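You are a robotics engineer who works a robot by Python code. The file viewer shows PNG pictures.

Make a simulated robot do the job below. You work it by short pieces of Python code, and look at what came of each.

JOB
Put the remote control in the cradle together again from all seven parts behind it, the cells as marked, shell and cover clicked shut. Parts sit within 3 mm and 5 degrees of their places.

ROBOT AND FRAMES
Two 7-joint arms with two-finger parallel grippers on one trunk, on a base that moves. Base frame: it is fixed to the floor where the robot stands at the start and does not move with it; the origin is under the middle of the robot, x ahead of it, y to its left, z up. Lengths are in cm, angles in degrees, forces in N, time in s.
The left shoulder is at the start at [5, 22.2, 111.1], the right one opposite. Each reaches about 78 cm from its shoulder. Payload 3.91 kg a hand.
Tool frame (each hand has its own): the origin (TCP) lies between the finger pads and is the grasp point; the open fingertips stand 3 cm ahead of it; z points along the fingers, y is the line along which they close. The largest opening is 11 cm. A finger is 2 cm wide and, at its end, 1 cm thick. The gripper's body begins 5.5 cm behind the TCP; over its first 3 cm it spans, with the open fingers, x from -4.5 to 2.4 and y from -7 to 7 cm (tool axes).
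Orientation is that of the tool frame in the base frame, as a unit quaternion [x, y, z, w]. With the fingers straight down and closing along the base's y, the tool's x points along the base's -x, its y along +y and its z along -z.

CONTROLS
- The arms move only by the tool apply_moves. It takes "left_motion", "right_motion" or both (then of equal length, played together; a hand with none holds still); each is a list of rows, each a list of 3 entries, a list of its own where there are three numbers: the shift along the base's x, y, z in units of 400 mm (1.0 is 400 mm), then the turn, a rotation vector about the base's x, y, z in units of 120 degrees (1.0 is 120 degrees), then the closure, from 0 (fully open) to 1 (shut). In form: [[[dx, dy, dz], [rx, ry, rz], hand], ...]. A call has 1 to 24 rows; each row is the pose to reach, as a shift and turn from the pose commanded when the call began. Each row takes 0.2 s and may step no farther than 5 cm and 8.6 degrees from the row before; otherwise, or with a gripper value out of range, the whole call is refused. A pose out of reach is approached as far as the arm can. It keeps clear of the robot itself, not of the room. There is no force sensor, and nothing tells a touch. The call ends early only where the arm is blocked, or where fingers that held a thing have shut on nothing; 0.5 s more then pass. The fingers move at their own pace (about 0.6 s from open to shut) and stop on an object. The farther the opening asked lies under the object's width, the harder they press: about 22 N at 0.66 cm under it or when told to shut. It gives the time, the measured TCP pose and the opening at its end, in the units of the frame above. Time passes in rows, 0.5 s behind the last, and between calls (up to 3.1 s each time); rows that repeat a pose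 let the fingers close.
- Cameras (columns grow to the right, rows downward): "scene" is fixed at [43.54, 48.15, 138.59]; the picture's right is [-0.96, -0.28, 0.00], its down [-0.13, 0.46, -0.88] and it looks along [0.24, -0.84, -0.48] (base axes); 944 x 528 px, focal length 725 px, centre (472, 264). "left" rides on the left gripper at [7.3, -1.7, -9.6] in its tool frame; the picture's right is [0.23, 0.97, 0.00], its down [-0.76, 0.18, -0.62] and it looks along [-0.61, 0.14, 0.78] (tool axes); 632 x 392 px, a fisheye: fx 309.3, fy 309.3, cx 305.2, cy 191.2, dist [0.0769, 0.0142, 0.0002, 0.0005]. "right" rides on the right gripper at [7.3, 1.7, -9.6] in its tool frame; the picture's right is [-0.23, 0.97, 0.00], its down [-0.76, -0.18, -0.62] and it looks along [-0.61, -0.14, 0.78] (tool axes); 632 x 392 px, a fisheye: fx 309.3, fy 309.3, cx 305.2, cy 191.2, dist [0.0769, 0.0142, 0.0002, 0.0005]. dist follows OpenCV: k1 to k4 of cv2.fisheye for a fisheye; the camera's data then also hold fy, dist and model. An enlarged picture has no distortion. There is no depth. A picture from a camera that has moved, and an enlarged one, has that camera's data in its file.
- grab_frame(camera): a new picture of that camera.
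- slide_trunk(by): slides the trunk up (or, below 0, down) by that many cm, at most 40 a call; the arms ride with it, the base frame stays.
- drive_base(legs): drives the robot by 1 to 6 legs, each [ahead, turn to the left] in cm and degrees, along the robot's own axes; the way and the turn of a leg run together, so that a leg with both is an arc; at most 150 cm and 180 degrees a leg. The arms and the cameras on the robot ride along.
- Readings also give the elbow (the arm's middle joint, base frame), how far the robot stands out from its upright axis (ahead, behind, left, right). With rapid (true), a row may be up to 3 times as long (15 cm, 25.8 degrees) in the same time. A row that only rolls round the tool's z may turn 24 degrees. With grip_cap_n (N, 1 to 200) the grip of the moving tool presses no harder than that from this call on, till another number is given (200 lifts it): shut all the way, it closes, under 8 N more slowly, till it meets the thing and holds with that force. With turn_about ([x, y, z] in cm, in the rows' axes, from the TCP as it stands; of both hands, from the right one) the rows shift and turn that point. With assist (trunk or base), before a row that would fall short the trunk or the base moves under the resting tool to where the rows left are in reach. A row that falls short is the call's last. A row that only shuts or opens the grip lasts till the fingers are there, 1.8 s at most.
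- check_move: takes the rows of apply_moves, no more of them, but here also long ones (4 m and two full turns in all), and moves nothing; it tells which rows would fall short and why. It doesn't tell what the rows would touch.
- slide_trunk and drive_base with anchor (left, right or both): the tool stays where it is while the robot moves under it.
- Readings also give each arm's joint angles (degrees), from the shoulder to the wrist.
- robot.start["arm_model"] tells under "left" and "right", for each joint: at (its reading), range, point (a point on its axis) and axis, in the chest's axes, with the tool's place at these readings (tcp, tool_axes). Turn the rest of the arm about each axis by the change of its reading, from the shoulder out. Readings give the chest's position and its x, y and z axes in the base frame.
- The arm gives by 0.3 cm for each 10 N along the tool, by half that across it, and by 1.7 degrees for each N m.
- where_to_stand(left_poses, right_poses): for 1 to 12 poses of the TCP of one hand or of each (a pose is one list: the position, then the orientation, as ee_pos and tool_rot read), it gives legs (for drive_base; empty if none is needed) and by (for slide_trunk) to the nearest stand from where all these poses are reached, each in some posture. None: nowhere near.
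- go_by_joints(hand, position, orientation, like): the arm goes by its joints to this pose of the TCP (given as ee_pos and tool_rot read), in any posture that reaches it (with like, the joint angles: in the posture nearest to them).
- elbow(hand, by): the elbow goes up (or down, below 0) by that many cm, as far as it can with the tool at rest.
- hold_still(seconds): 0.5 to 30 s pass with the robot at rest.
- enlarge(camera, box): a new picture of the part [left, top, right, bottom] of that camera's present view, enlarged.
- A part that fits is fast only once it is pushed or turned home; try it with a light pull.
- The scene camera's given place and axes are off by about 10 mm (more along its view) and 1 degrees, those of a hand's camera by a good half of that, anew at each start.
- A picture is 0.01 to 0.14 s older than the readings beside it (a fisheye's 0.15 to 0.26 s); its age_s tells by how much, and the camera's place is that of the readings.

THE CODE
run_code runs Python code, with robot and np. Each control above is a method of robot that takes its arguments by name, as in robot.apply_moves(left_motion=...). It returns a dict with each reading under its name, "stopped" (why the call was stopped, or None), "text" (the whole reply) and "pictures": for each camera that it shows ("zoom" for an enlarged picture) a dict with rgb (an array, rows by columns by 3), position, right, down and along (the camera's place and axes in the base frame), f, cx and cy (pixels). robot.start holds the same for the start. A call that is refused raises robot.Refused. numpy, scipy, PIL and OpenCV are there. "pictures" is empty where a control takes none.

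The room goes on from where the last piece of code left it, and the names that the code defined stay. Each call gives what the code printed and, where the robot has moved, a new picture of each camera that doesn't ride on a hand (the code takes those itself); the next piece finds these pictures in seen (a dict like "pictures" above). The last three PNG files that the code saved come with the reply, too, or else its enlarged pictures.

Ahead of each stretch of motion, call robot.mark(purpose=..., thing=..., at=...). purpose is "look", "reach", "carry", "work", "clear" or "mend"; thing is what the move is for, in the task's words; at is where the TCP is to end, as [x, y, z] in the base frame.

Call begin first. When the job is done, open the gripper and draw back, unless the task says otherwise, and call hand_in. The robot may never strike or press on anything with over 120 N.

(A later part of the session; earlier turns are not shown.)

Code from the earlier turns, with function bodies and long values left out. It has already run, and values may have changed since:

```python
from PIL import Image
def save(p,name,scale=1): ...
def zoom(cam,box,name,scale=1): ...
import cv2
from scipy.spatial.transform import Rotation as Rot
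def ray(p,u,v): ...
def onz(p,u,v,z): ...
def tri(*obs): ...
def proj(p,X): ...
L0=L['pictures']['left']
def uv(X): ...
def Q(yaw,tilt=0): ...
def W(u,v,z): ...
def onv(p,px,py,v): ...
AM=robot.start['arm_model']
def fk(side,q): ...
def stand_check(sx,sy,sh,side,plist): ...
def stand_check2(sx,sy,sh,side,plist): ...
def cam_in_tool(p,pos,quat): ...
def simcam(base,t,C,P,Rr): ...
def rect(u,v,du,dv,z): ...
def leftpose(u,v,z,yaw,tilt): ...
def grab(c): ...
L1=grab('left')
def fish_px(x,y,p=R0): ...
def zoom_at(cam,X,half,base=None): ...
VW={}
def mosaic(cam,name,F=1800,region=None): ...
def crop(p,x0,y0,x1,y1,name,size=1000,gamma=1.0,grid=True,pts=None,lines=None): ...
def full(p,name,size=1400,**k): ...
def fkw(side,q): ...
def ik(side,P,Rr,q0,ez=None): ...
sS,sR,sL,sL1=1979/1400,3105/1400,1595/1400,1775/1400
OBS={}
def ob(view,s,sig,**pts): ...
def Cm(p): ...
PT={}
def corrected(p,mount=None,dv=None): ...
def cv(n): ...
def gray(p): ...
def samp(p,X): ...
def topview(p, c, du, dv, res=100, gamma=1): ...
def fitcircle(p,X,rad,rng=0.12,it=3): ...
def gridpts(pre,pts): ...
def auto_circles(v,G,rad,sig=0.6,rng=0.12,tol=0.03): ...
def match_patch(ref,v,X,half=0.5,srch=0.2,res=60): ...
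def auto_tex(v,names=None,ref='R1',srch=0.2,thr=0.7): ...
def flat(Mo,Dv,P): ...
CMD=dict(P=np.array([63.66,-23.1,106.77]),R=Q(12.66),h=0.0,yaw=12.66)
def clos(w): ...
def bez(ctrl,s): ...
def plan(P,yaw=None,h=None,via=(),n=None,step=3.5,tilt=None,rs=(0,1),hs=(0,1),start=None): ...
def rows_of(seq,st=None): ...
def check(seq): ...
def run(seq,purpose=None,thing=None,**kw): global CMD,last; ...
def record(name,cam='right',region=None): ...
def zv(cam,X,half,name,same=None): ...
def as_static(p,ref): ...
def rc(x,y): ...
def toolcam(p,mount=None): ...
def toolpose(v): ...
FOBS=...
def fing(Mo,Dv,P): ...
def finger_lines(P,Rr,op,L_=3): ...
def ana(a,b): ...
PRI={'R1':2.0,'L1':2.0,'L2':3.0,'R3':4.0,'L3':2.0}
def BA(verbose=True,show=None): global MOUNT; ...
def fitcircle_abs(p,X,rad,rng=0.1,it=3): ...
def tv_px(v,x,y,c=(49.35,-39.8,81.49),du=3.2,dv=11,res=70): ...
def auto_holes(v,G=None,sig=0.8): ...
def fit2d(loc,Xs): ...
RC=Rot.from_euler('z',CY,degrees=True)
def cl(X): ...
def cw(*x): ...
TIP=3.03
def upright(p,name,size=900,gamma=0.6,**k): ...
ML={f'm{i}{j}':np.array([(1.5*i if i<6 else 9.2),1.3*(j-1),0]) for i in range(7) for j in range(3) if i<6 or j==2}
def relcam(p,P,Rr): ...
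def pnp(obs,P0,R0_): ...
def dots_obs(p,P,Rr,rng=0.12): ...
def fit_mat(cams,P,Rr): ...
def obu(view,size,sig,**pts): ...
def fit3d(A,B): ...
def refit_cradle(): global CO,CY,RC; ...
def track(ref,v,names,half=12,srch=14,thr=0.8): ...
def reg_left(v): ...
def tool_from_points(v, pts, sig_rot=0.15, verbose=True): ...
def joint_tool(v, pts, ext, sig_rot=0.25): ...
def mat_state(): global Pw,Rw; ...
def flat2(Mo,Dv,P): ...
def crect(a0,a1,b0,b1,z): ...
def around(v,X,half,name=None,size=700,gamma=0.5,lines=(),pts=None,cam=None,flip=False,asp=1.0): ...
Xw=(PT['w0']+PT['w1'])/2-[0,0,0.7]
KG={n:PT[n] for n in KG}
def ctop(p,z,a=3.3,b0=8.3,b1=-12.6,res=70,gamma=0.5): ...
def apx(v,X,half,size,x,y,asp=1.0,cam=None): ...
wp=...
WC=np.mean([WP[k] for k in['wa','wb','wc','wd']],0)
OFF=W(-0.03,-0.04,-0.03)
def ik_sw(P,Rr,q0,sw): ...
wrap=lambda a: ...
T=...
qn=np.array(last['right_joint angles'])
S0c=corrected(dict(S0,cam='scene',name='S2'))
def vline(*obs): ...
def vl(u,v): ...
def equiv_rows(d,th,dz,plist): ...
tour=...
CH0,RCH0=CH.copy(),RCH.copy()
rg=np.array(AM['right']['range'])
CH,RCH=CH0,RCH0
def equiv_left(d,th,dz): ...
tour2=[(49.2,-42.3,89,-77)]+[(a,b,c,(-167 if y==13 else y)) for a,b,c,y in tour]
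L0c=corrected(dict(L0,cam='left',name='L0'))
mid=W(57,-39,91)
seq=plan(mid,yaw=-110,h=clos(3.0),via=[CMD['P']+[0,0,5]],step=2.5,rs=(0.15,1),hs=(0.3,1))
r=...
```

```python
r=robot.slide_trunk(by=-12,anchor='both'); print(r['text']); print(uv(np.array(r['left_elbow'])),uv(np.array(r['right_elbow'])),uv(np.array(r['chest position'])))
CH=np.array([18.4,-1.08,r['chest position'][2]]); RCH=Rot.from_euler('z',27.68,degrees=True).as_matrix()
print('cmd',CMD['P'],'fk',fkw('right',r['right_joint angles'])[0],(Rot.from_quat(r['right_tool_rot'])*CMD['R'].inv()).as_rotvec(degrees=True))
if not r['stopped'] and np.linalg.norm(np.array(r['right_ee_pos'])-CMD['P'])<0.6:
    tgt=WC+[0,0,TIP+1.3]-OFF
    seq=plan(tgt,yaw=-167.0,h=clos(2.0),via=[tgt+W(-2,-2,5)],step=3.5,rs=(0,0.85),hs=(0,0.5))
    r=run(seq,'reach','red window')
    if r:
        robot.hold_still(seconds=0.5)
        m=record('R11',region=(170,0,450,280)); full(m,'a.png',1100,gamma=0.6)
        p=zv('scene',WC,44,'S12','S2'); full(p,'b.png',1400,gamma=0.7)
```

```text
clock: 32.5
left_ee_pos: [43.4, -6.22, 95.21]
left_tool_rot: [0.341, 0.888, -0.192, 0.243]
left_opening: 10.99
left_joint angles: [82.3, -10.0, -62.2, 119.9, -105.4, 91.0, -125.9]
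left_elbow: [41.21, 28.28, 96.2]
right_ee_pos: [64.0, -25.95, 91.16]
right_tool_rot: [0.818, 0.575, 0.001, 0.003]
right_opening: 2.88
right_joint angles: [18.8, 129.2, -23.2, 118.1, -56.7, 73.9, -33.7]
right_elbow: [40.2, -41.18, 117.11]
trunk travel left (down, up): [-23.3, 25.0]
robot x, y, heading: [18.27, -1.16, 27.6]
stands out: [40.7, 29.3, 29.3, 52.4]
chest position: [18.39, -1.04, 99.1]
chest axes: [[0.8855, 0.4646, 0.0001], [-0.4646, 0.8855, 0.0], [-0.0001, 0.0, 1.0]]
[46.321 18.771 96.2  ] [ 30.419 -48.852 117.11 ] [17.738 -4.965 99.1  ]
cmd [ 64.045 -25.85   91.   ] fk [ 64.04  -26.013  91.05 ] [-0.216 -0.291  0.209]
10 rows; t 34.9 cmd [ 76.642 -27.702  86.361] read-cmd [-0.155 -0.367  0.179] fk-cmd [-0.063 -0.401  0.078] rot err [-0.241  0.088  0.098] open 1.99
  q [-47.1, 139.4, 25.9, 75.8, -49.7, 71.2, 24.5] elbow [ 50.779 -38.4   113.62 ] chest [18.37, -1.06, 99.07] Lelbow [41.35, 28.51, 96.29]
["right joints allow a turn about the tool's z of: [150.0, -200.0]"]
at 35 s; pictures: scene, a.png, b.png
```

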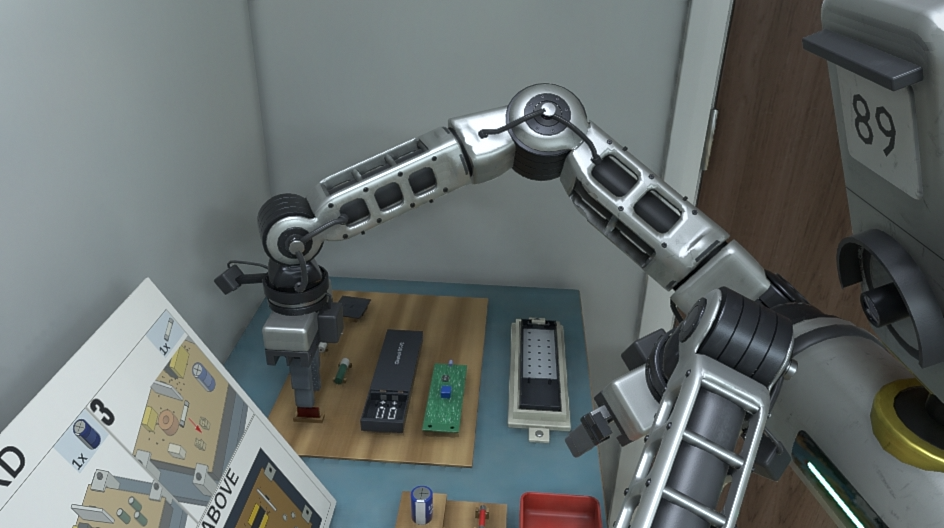

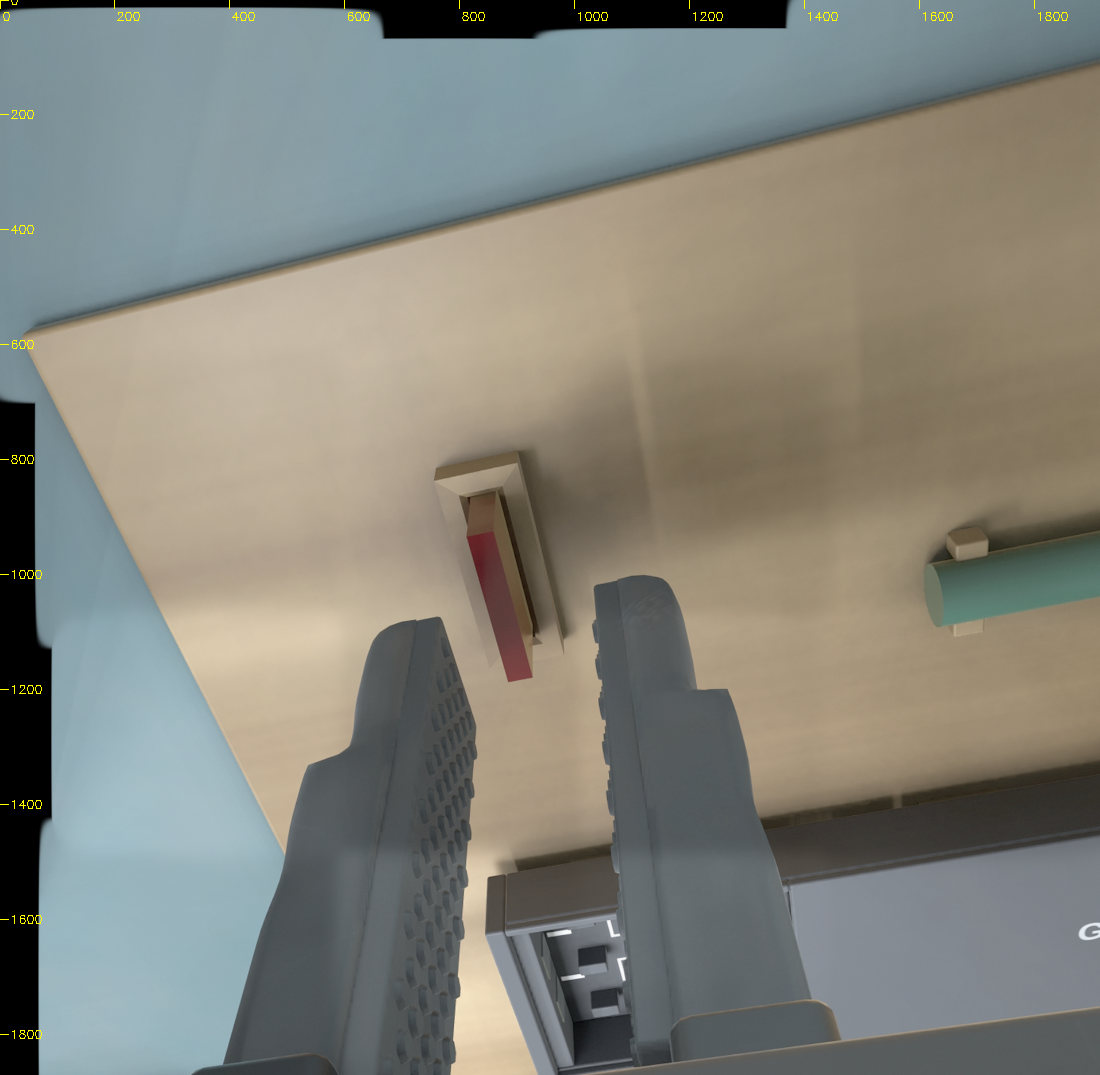

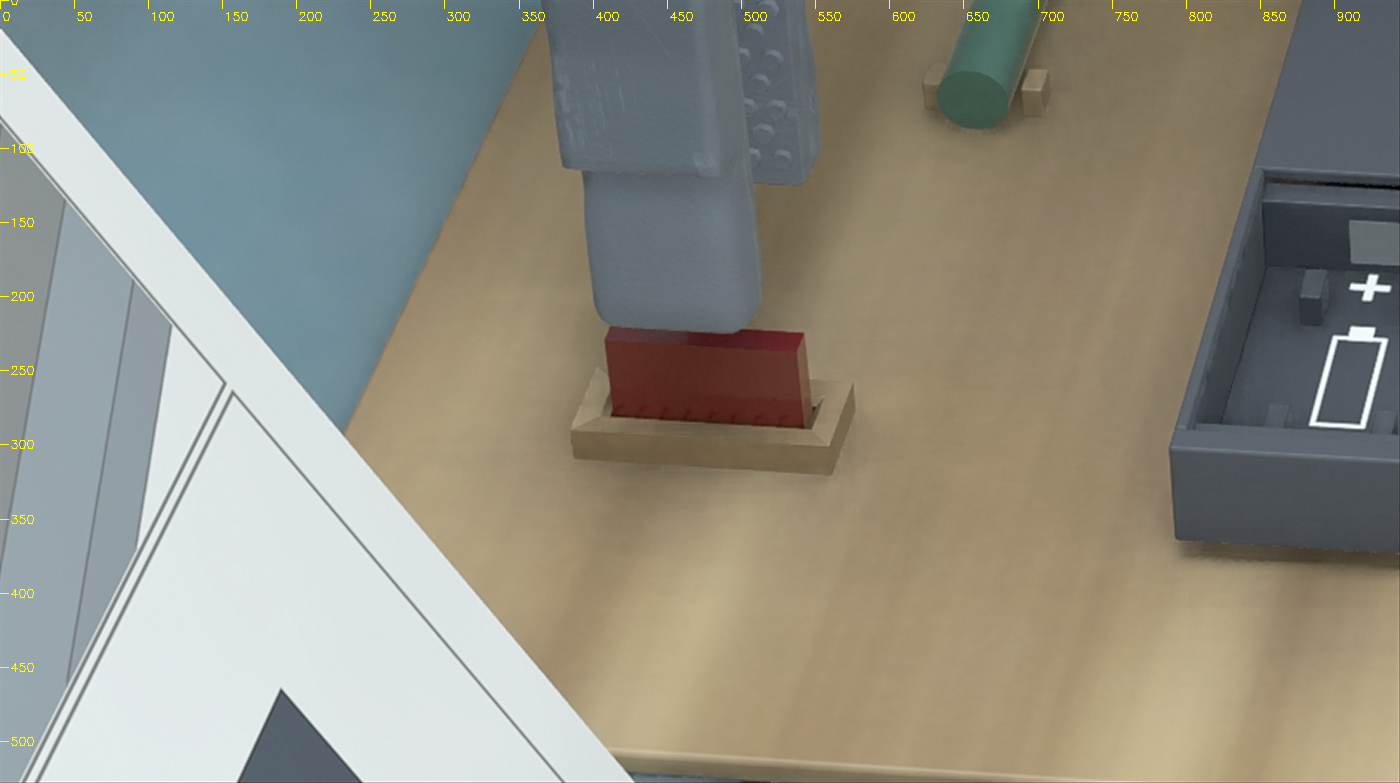

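```python
for n,d in wp.items():
    for v,xy in d.items(): OBS[(v,n)]=apx(v,Xw,2.3,520,*xy)+(0.8,)
for kk in [kk for kk in OBS if kk[1] in('w0','w1')]: del OBS[kk]
s11=VW['R11']['rgb'].shape[1]/1100
ob('R11',s11,1.5,wc=(467,537),wb=(493,532),wa=(532.5,677),wd=(508,682))
ob('R11',s11,4,bc3=(22,337)); ob('R1',sR,3,bc3=(1023,650)); ob('L1',sL1,3,bc3=(1318,873))
ob('R11',s11,2,bsC=(486,934)); ob('R1',sR,2,bsC=(954,501)); ob('S2',sS,2,bsC=(384,598));
FOBS+=[('R11',1.99,1,-1,(441*s11,616*s11)),('R11',1.99,1,1,(594*s11,585*s11))]
BA(show=['R11']); refit_cradle()
WC=np.mean([PT[k] for k in['wa','wb','wc','wd']],0)
P,Rr=toolpose('R11'); OFF=P-CMD['P']; print('off',uv(OFF),(Rr*CMD['R'].inv()).as_rotvec(degrees=True),'window in tool',Rr.inv().apply(WC-P),[Rr.inv().apply(PT[k]-P) for k in['wa','wb']])
crop(VW['S12'],330,30,630,330,'a.png',900,gamma=0.7,lines=[proj(cv('S12'),l) for l in finger_lines(P,Rr,1.99)]);
```

```text
R11 6 med px 0.57 max 3.1 bc3 dv [ 0.027 -0.012  0.035  0.004 -0.006 -0.008]
scene [-0.075 -0.222 -0.238 -0.266 -0.241 -1.298] sd [0.153 0.128 0.125 0.08  0.099 0.085]
left [-0.074  0.417 -0.031 -0.396 -0.287 -0.094] sd [0.077 0.081 0.075 0.075 0.089 0.075]
right [-0.067 -0.534 -0.086  0.404  0.131 -0.239] sd [0.024 0.022 0.027 0.079 0.083 0.072]
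cradle 12.969380380522686 [ 49.246 -37.76   81.521] 0.017976009456915687
off [-0.152 -0.428  0.103] [-0.269 -0.088  0.118] window in tool [ 0.116 -0.446  4.31 ] [array([-1.174, -0.251,  4.324]), array([ 1.403, -0.246,  4.3  ])]
at 35 s; pictures: a.png
```

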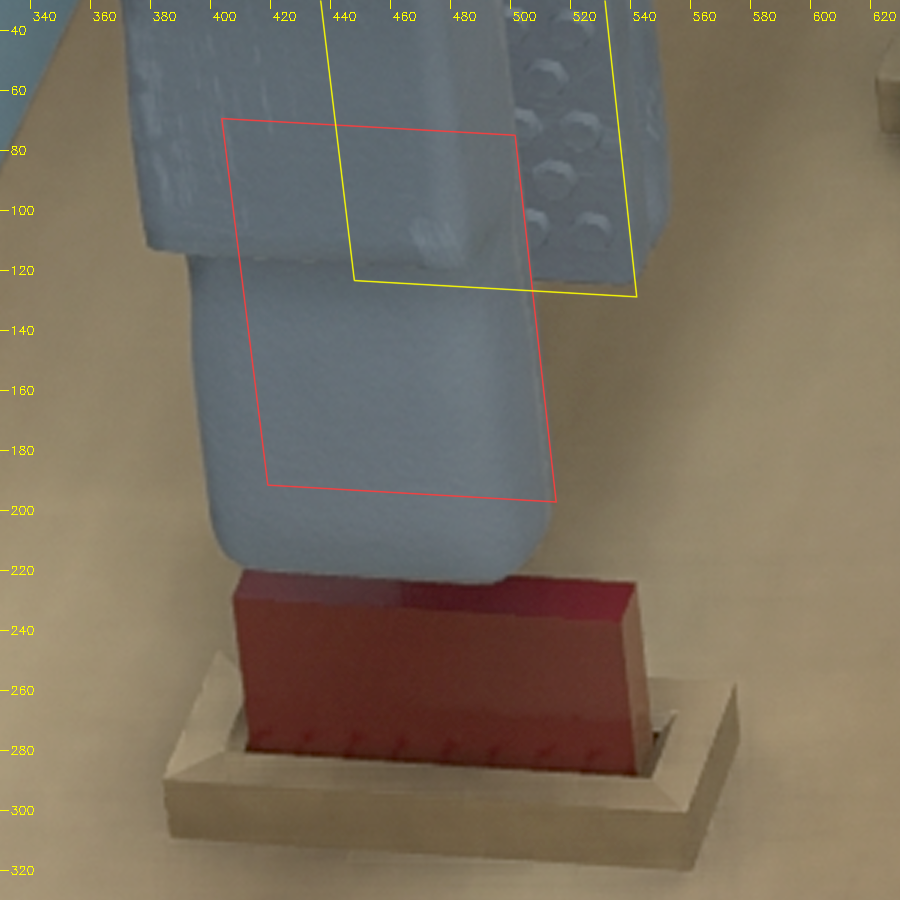

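```python
tgt=CMD['P']+CMD['R'].apply([0.06,-0.46,2.05])
seq=plan(tgt,h=clos(1.4),via=[tgt+[0,0,1.5]],n=4); seq+=[seq[-1]]
r=run(seq,'reach','red window')
p=zv('right',WC,45,'R12'); full(p,'a.png',1000,gamma=0.7)
p=zv('scene',WC,44,'S13','S2'); crop(p,330,30,630,330,'b.png',900,gamma=0.7);
```

```text
5 rows; t 36.4 cmd [ 76.697 -27.241  84.311] read-cmd [-0.058 -0.134 -0.001] fk-cmd [-0.055 -0.113  0.04 ] rot err [-0.228 -0.026  0.098] open 1.39
  q [-49.5, 140.1, 25.8, 76.6, -49.9, 68.1, 25.6] elbow [ 51.536 -38.167 112.86 ] chest [18.37, -1.06, 99.07] Lelbow [41.35, 28.51, 96.29]
["right joints allow a turn about the tool's z of: [150.0, -200.0]"]
at 36 s; pictures: scene, a.png, b.png
```

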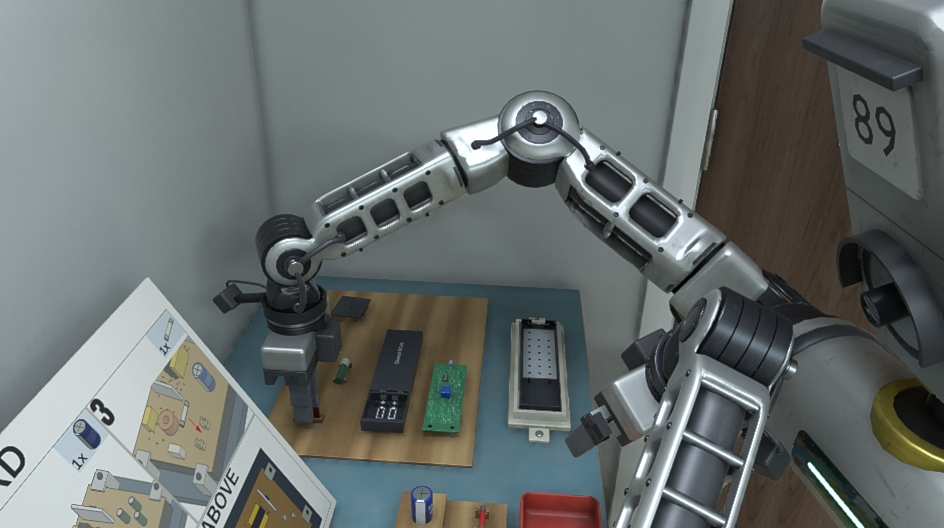

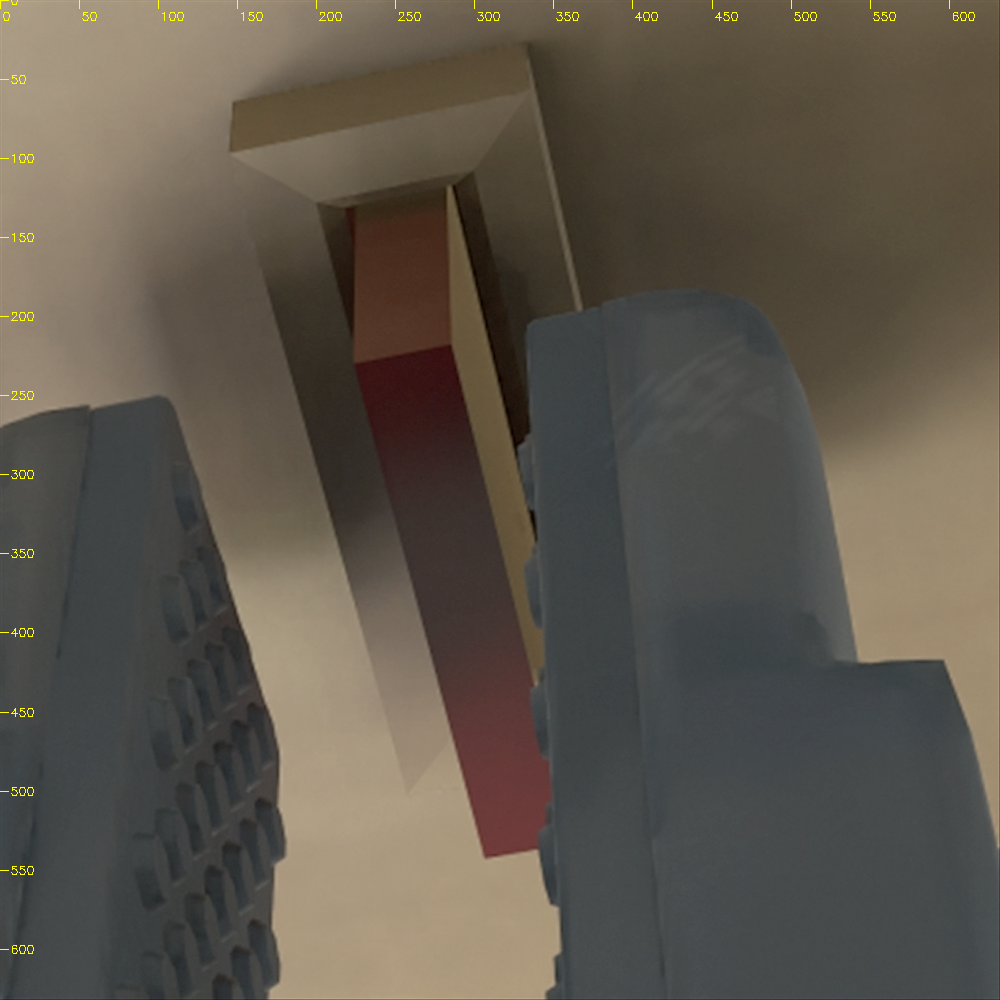

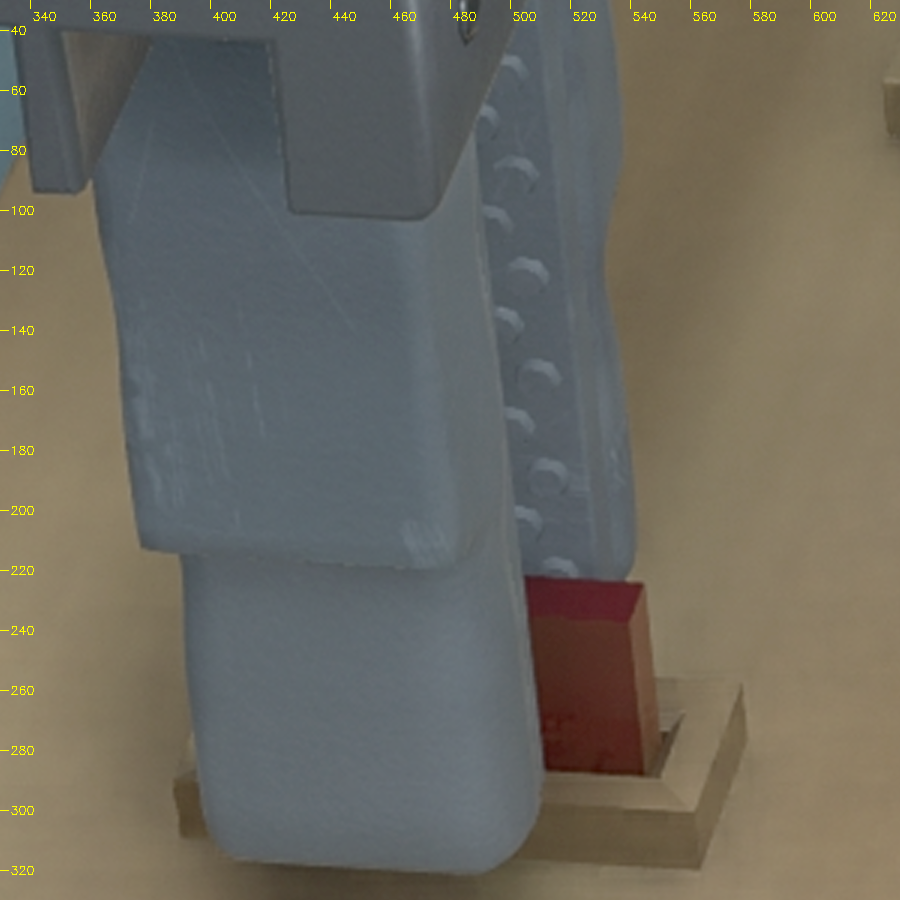

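```python
VW['R12']['cmd']=dict(CMD)
P,Rr=tool_from_points('R12',[(PT[k],np.array(px)*0.632) for k,px in dict(wc=(354,365),wb=(451,343),wd=(485,858)).items()])
wt=Rr.inv().apply(WC-P); print(wt)
def fknow(): return fkw('right',last['right_joint angles'])[0]
print('vision-fk',uv(P-fknow()))
goal=fknow()+CMD['R'].apply([0,wt[1],0])
seq=plan(CMD['P']+CMD['R'].apply([0,wt[1]+0.06,0]),n=1); seq+=[seq[-1]]
r=run(seq,'reach','red window'); e=uv(goal-fknow()); print('left to go',e)
if abs(e[1])<0.12:
    r=run([dict(CMD,h=1.0)],grip_cap_n=7)
p=zv('right',WC,45,'R13'); full(p,'a.png',1000,gamma=0.7);
```

```text
tool-cmd (cradle axes) [-0.072 -0.163  0.251] rot [-0.009  0.01   0.012] res px [-0.  -1.5 -0.3  1.3  0.4  0.3]
[-0.026  0.299  2.411]
vision-fk [-0.015 -0.05   0.211]
2 rows; t 37.0 cmd [ 76.701 -27.6    84.311] read-cmd [-0.101 -0.094  0.029] fk-cmd [-0.117 -0.149 -0.038] rot err [-0.127  0.101  0.098] open 1.39
  q [-49.4, 139.6, 25.6, 76.6, -50.0, 68.2, 25.1] elbow [ 51.334 -38.061 113.   ] chest [18.37, -1.06, 99.07] Lelbow [41.35, 28.51, 96.29]
["right joints allow a turn about the tool's z of: [150.0, -200.0]"]
left to go [0.061 0.096 0.078]
1 rows; t 38.0 cmd [ 76.701 -27.6    84.311] read-cmd [-0.033 -0.017 -0.011] fk-cmd [-0.079 -0.087 -0.021] rot err [-0.329 -0.153  0.098] open 0.32
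  q [-49.4, 139.7, 25.6, 76.6, -50.0, 68.1, 25.2] elbow [ 51.334 -38.061 113.   ] chest [18.37, -1.06, 99.07] Lelbow [41.35, 28.51, 96.29]
["right joints allow a turn about the tool's z of: [150.0, -200.0]"]
at 38 s; pictures: scene, a.png
```

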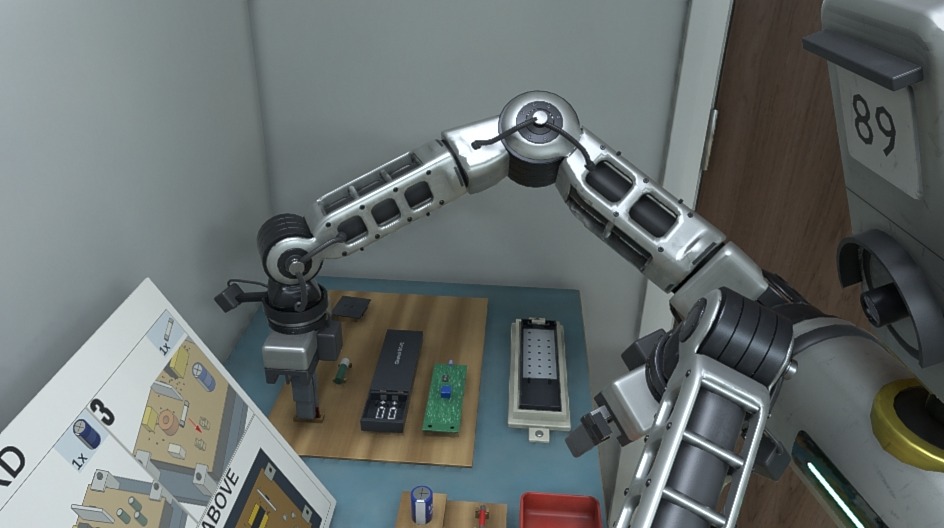

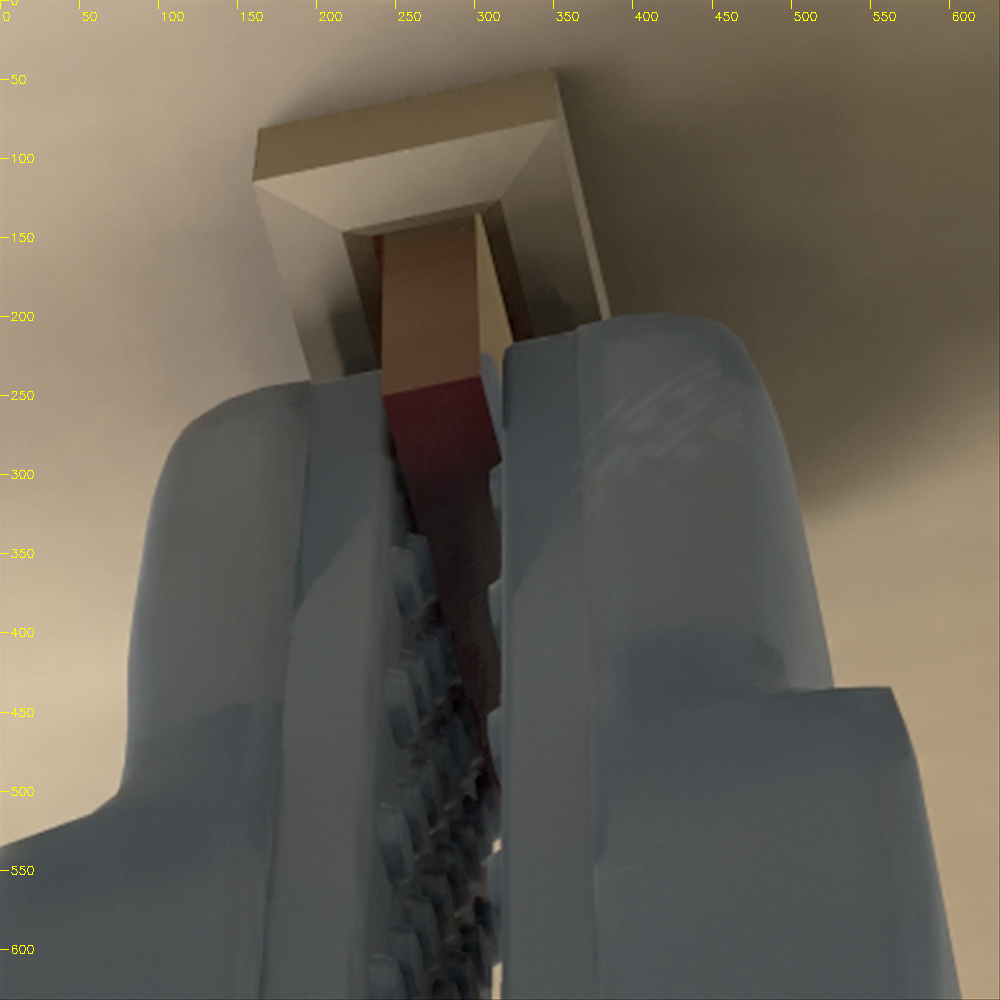

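```python
SLOT=np.array([-0.055,-11.30])
OFF=W(-0.05,-0.05,0.15)
tgt=cw(SLOT[0],SLOT[1],5.55)-OFF
seq=[dict(CMD,P=CMD['P']+[0,0,0.4]),dict(CMD,P=CMD['P']+[0,0,1.3])]
seq+=plan(tgt,via=[CMD['P']+[0,0,7.5],tgt+[0,0,4]],step=3.8,start=seq[-1])
r=run(seq,'carry','red window')
if r:
    last=robot.hold_still(seconds=0.5)
    m=record('R14',region=(60,60,400,280)); full(m,'a.png',1400,gamma=0.6)
    p=zv('scene',cw(0,-10,1),44,'S14','S2'); around('S14',cw(0,-11.3,1.5),3,'b.png',900,0.6)
    p=zv('left',cw(0,-8,1),40,'L14'); upright(p,'c.png')
```

```text
15 rows; t 41.4 cmd [ 49.354 -49.01   86.921] read-cmd [-0.091 -0.288 -0.011] fk-cmd [-0.137 -0.268 -0.055] rot err [-0.228 -0.026  0.098] open 0.36
  q [46.5, 134.4, -59.0, 120.6, -66.2, 73.2, 5.5] elbow [ 21.407 -50.444 113.22 ] chest [18.36, -1.06, 99.05] Lelbow [41.35, 28.51, 96.29]
["right joints allow a turn about the tool's z of: [180.0, -180.0]"]
at 42 s; pictures: scene, a.png, b.png, c.png
```

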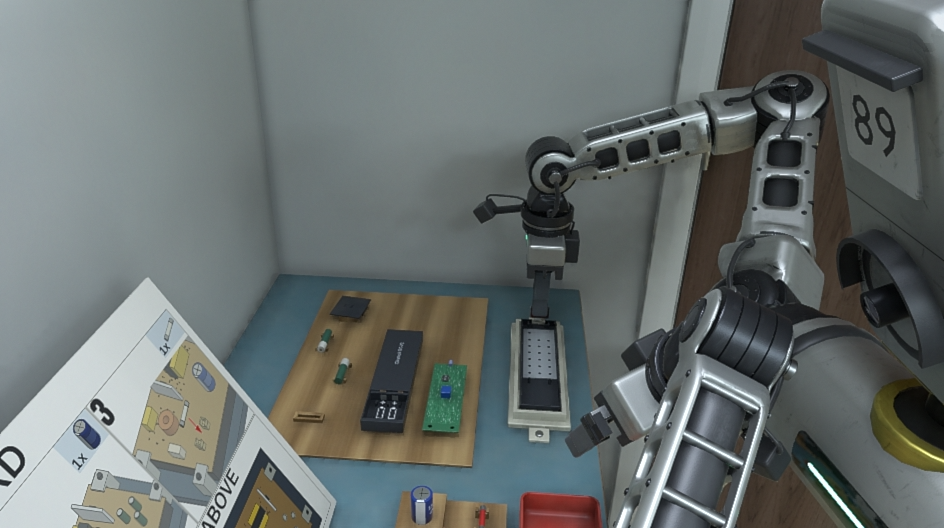

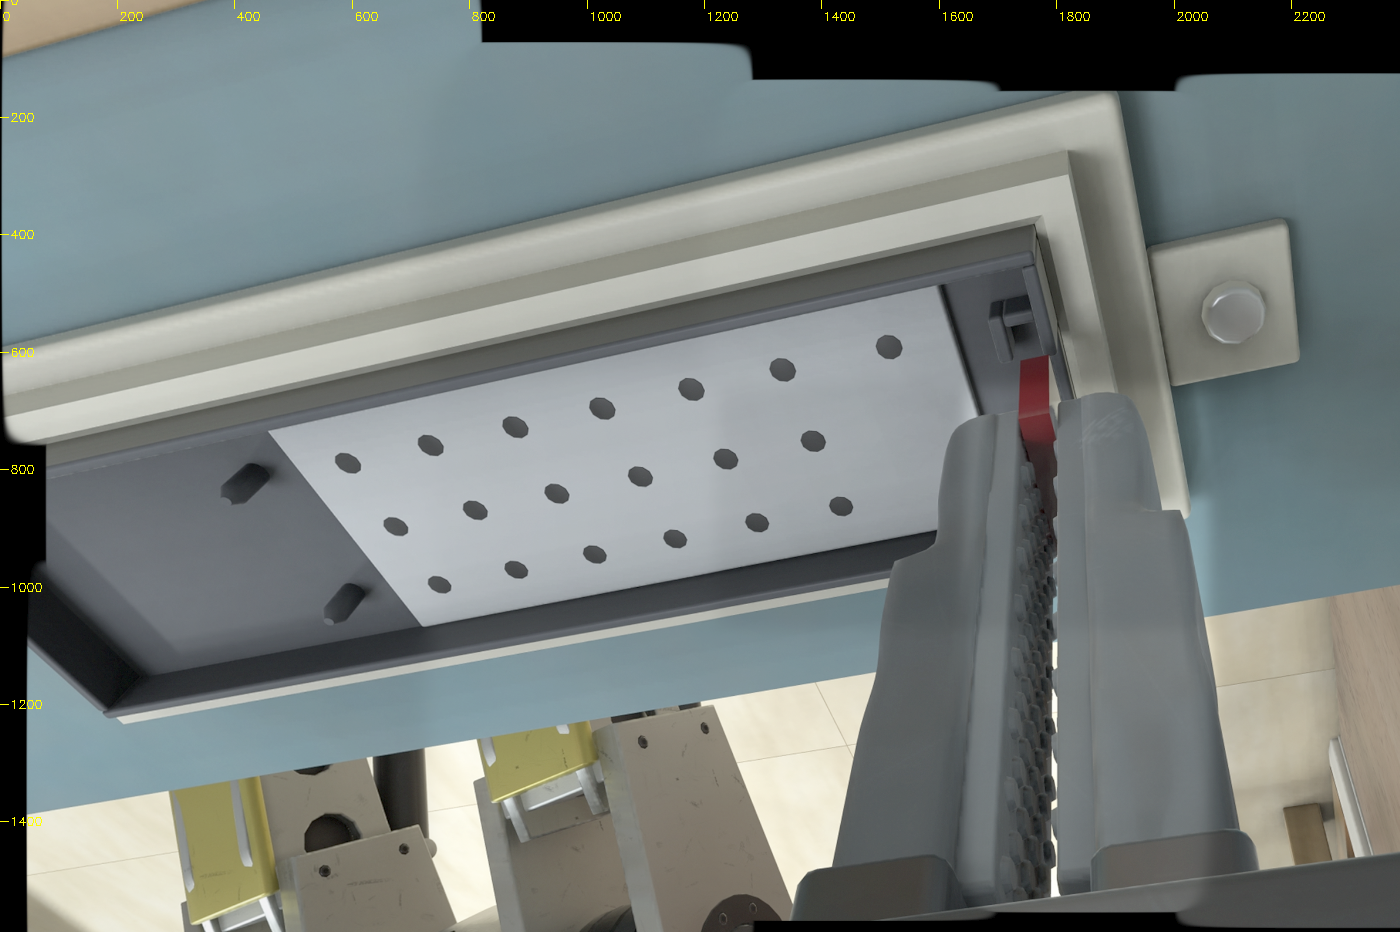

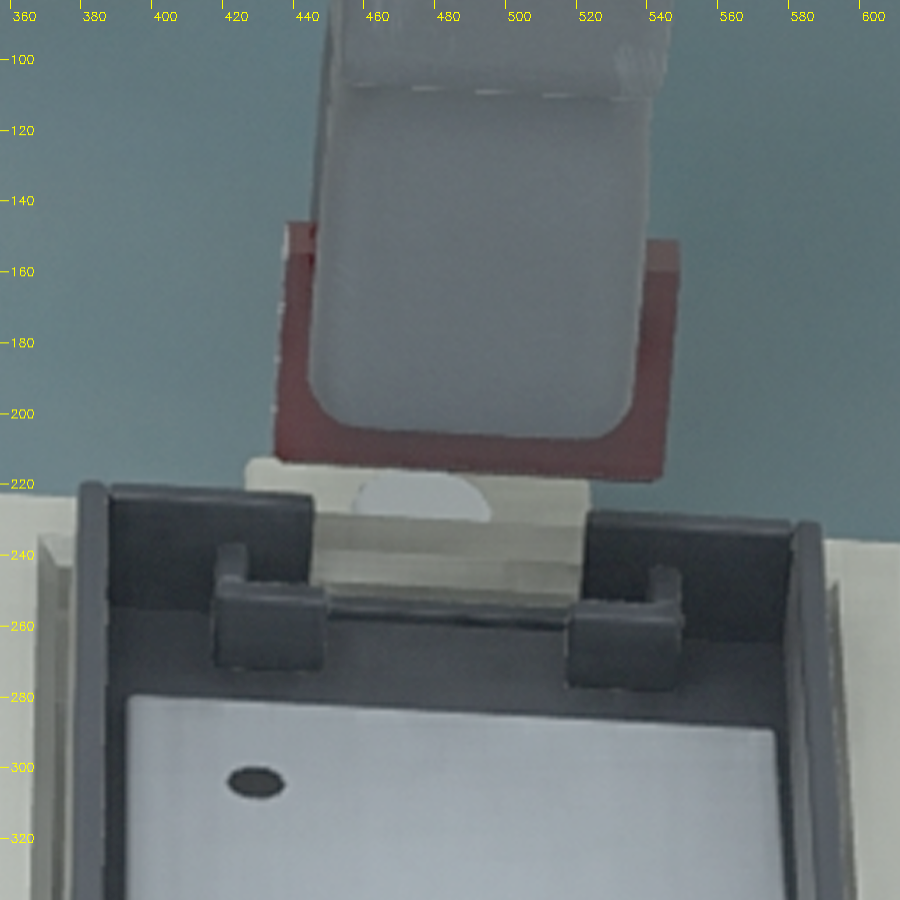

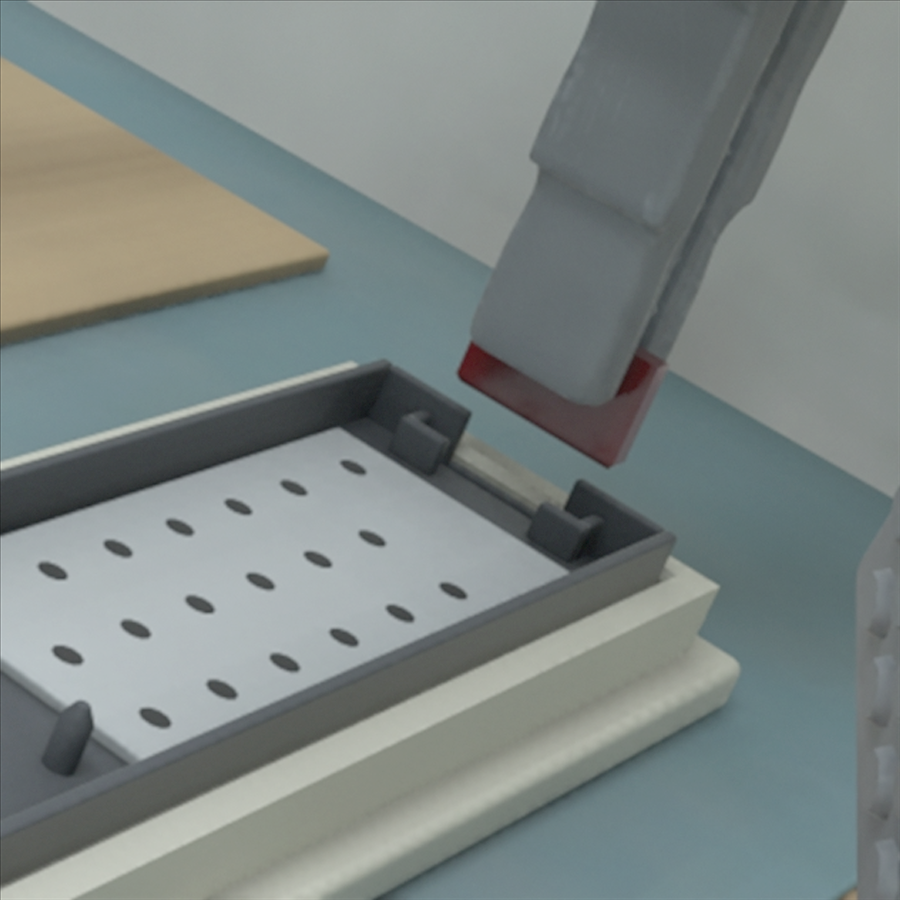

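```python
s14=VW['R14']['rgb'].shape[1]/1400
ob('R14',s14,1.5,k62=(889,347),k02=(348,463),k00=(439.5,585),k50=(841,506),W1=(1018,418),W2=(1049,411),W3=(1021,360))
obu('L14',900,1,k62=(353,466),k02=(53,570),k00=(155,717),k50=(453,590),W3=(457,375),W4=(609,466),W5=(654,366),W6=(668,361))
for n,xy in dict(W1=(286,254),W2=(287,222),W3=(276,461),W4=(662,482),W5=(679,272),W6=(679,240)).items(): OBS[('S14',n)]=apx('S14',cw(0,-11.3,1.5),3,900,*xy)+(0.7,)
PRI['L14']=2; BA(False); KG={n:PT[n] for n in KG}
for v in['R14','L14','S14']: auto_circles(v,KG,0.195)
BA(show=['R14','L14','S14','R11']); refit_cradle(); KG={n:PT[n] for n in KG}
P,Rr=toolpose('R14'); print('off',RC.inv().apply(P-CMD['P']),'vis-fk',RC.inv().apply(P-fknow()),RC.inv().apply((Rr*CMD['R'].inv()).as_rotvec(degrees=True)))
for n in['W1','W2','W3','W4','W5','W6']: print(n,cl(PT[n]),Rr.inv().apply(PT[n]-P))
ims=[]
for v in['R10','S14','R14','L14']:
    im=ctop(cv(v),0.59,2.2,-10.4,-12.2,200,0.45).copy()
    cv2.rectangle(im,(int((-10.4-SLOT[1]-0.25)*200),int((2.2-SLOT[0]-1.35)*200)),(int((-10.4-SLOT[1]+0.25)*200),int((2.2-SLOT[0]+1.35)*200)),(255,255,0),1); ims.append(im)
Image.fromarray(np.hstack(ims)).save('a.png')
```

```text
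R14 k00 19 [0.198 0.002]
L14 k00 18 [0.194 0.005]
S14 k00 16 [0.19  0.003]
L14 22 med px 0.18 max 1.0 W3 dv [ 0.002 -0.125 -0.101  0.007 -0.036 -0.091]
R11 6 med px 0.56 max 2.7 bc3 dv [ 0.04  -0.022  0.024  0.002 -0.008 -0.008]
R14 22 med px 0.20 max 0.5 k02 dv [ 0.005 -0.021 -0.093  0.02  -0.018 -0.013]
S14 22 med px 0.38 max 0.7 k52 dv [ 0.001  0.001  0.002 -0.001  0.006  0.005]
scene [-0.096 -0.118 -0.277 -0.196 -0.229 -1.31 ] sd [0.15  0.121 0.121 0.077 0.096 0.082]
left [-0.067  0.396 -0.033 -0.42  -0.307 -0.117] sd [0.074 0.075 0.072 0.069 0.085 0.07 ]
right [-0.033 -0.531 -0.086  0.42   0.014 -0.306] sd [0.021 0.018 0.026 0.062 0.071 0.066]
cradle 12.972054141812986 [ 49.243 -37.771  81.529] 0.014536697502045115
off [-0.06  -0.186 -0.05 ] vis-fk [ 0.03   0.027 -0.022] [-0.171 -0.085  0.093]
W1 [  1.172 -11.229   3.028] [ 1.231 -0.202  2.314]
W2 [  1.174 -11.633   3.019] [1.232 0.203 2.325]
W3 [  1.151 -11.224   1.415] [ 1.208 -0.211  3.928]
W4 [ -1.413 -11.126   1.465] [-1.356 -0.314  3.874]
W5 [ -1.406 -11.148   3.087] [-1.347 -0.287  2.252]
W6 [ -1.421 -11.537   3.105] [-1.362  0.101  2.235]
at 42 s; pictures: a.png
```

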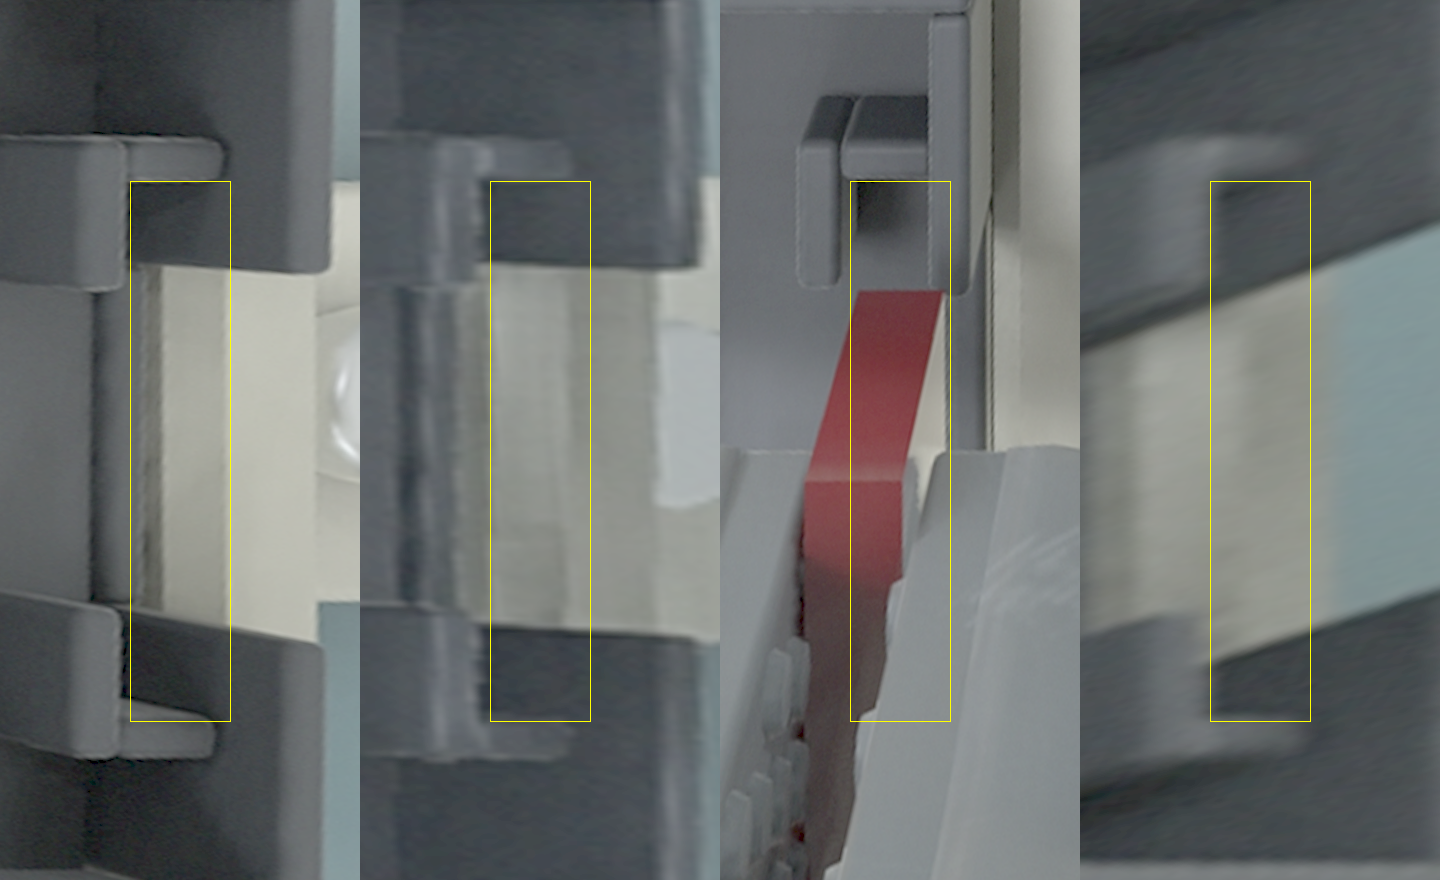

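```python
SLOT=np.array([-0.05,-11.245])
Pk,Rk=fit3d([ML['m'+n[1:]] for n in KG],[KG[n] for n in KG])
def tool_by_mat(name,region=(60,60,400,280),rec=True):
    if rec: record(name,region=region)
    m=VW[name]; gray(m); P=fknow(); Rr=Rot.from_matrix(fkw('right',last['right_joint angles'])[1])
    Pt,Rt=Rr.inv().apply(Pk-P),Rr.inv()*Rk; tc=toolcam(m)
    Pt,Rt,_=pnp([dots_obs(tc,Pt,Rt,0.19)],Pt,Rt); Pt,Rt=fit_mat([tc],Pt,Rt)
    Rr=Rk*Rt.inv(); P=Pk-Rr.apply(Pt); print('off',RC.inv().apply(P-CMD['P']),'rot',RC.inv().apply((Rr*CMD['R'].inv()).as_rotvec(degrees=True))); return P,Rr
P,Rr=tool_by_mat('R14',rec=False); WB=Rr.inv().apply(cw(-0.128,-11.428,1.41)-P); print(WB)
tgt=CMD['P']+RC.apply([0.08,0.14,-0.38])
seq=plan(tgt,n=2,via=[tgt+[0,0,0.3]]); seq+=[seq[-1]]
r=run(seq,'carry','red window')
P,Rr=tool_by_mat('R15'); print('window bottom',cl(P+Rr.apply(WB)),'slot',SLOT)
around('R15',np.array([1,0,3.9]),2,'a.png',800,0.5,cam=toolcam(VW['R15']));
```

```text
dots [19] rms 0.11
off [-0.061 -0.194 -0.001] rot [-0.299 -0.345  0.137]
[-0.089 -0.027  3.98 ]
3 rows; t 42.7 cmd [ 49.432 -48.869  86.541] read-cmd [-0.089 -0.109 -0.151] fk-cmd [-0.064 -0.216 -0.124] rot err [-0.342 -0.039  0.212] open 0.36
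  q [46.1, 133.8, -59.2, 120.9, -66.8, 72.6, 6.2] elbow [ 21.355 -50.401 113.57 ] chest [18.37, -1.06, 99.05] Lelbow [41.35, 28.51, 96.29]
["right joints allow a turn about the tool's z of: [180.0, -180.0]"]
dots [19] rms 0.12
off [-0.019 -0.126  0.008] rot [-0.303 -0.288  0.175]
window bottom [ -0.01  -11.221   1.039] slot [ -0.05  -11.245]
at 43 s; pictures: scene, a.png
```

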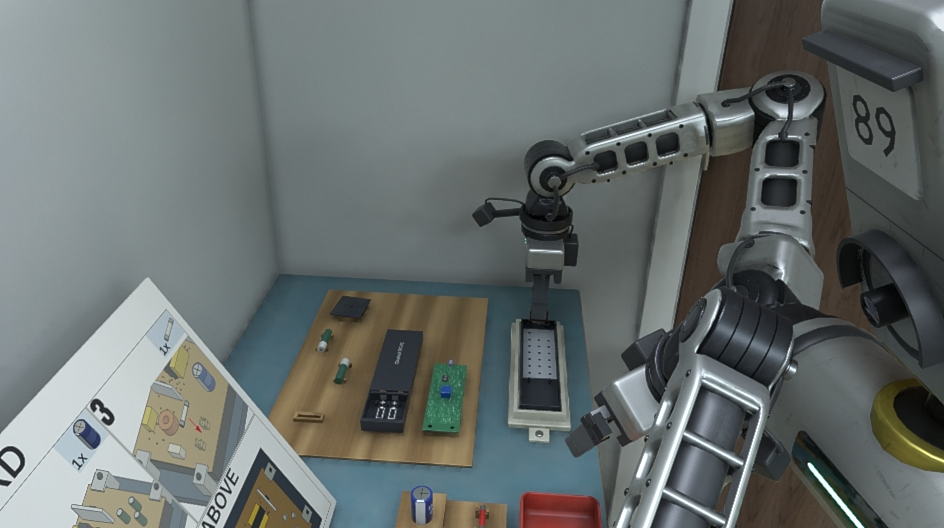

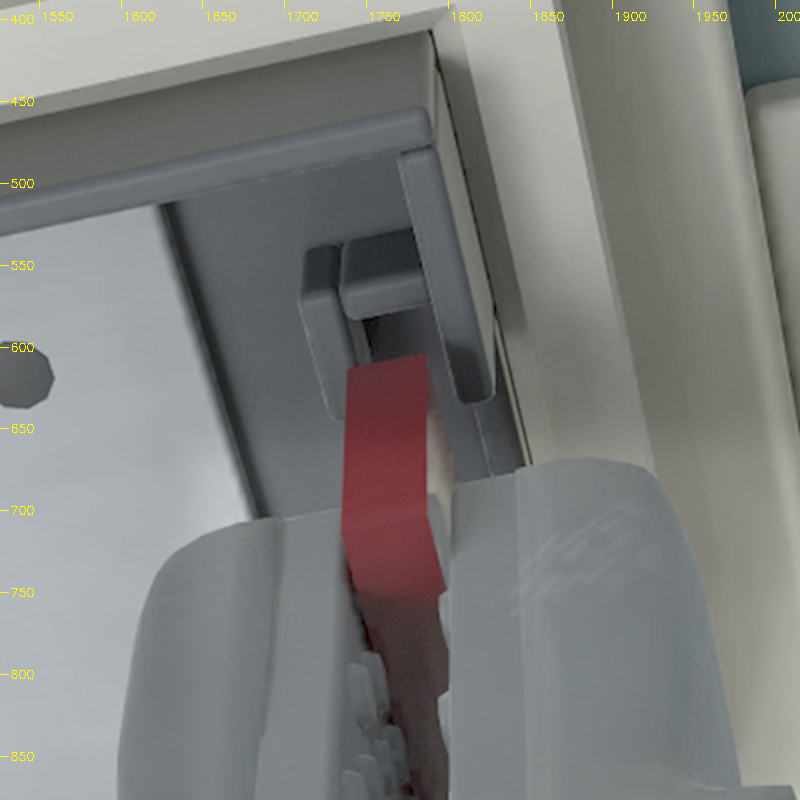

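```python
tgt=CMD['P']+RC.apply([-0.045,-0.035,-0.68])
seq=plan(tgt,n=4,via=[tgt+[0,0,0.68],tgt+[0,0,0.6]]); seq+=[seq[-1]]
r=run(seq,'carry','red window')
P,Rr=tool_by_mat('R16'); print('window bottom',cl(P+Rr.apply(WB)),'slot',SLOT)
around('R16',np.array([1,0,3.9]),2,'a.png',800,0.5,cam=toolcam(VW['R16']))
p=zv('scene',cw(0,-10,1),44,'S16','S2'); around('S16',cw(0,-11.3,1.5),3,'b.png',900,0.6)
p=zv('left',cw(0,-8,1),40,'L16'); upright(p,'c.png');
```

```text
5 rows; t 43.8 cmd [ 49.388 -48.905  85.861] read-cmd [ 0.095 -0.278 -0.051] fk-cmd [-0.02  -0.201  0.025] rot err [-0.329 -0.153  0.098] open 0.36
  q [45.9, 133.5, -60.0, 121.1, -67.4, 71.7, 6.4] elbow [ 21.876 -50.455 113.1  ] chest [18.37, -1.06, 99.05] Lelbow [41.35, 28.51, 96.29]
["right joints allow a turn about the tool's z of: [180.0, -180.0]"]
dots [19] rms 0.1
off [ 0.034 -0.077  0.132] rot [-0.276 -0.38   0.101]
window bottom [  0.004 -11.205   0.483] slot [ -0.05  -11.245]
at 44 s; pictures: scene, a.png, b.png, c.png
```

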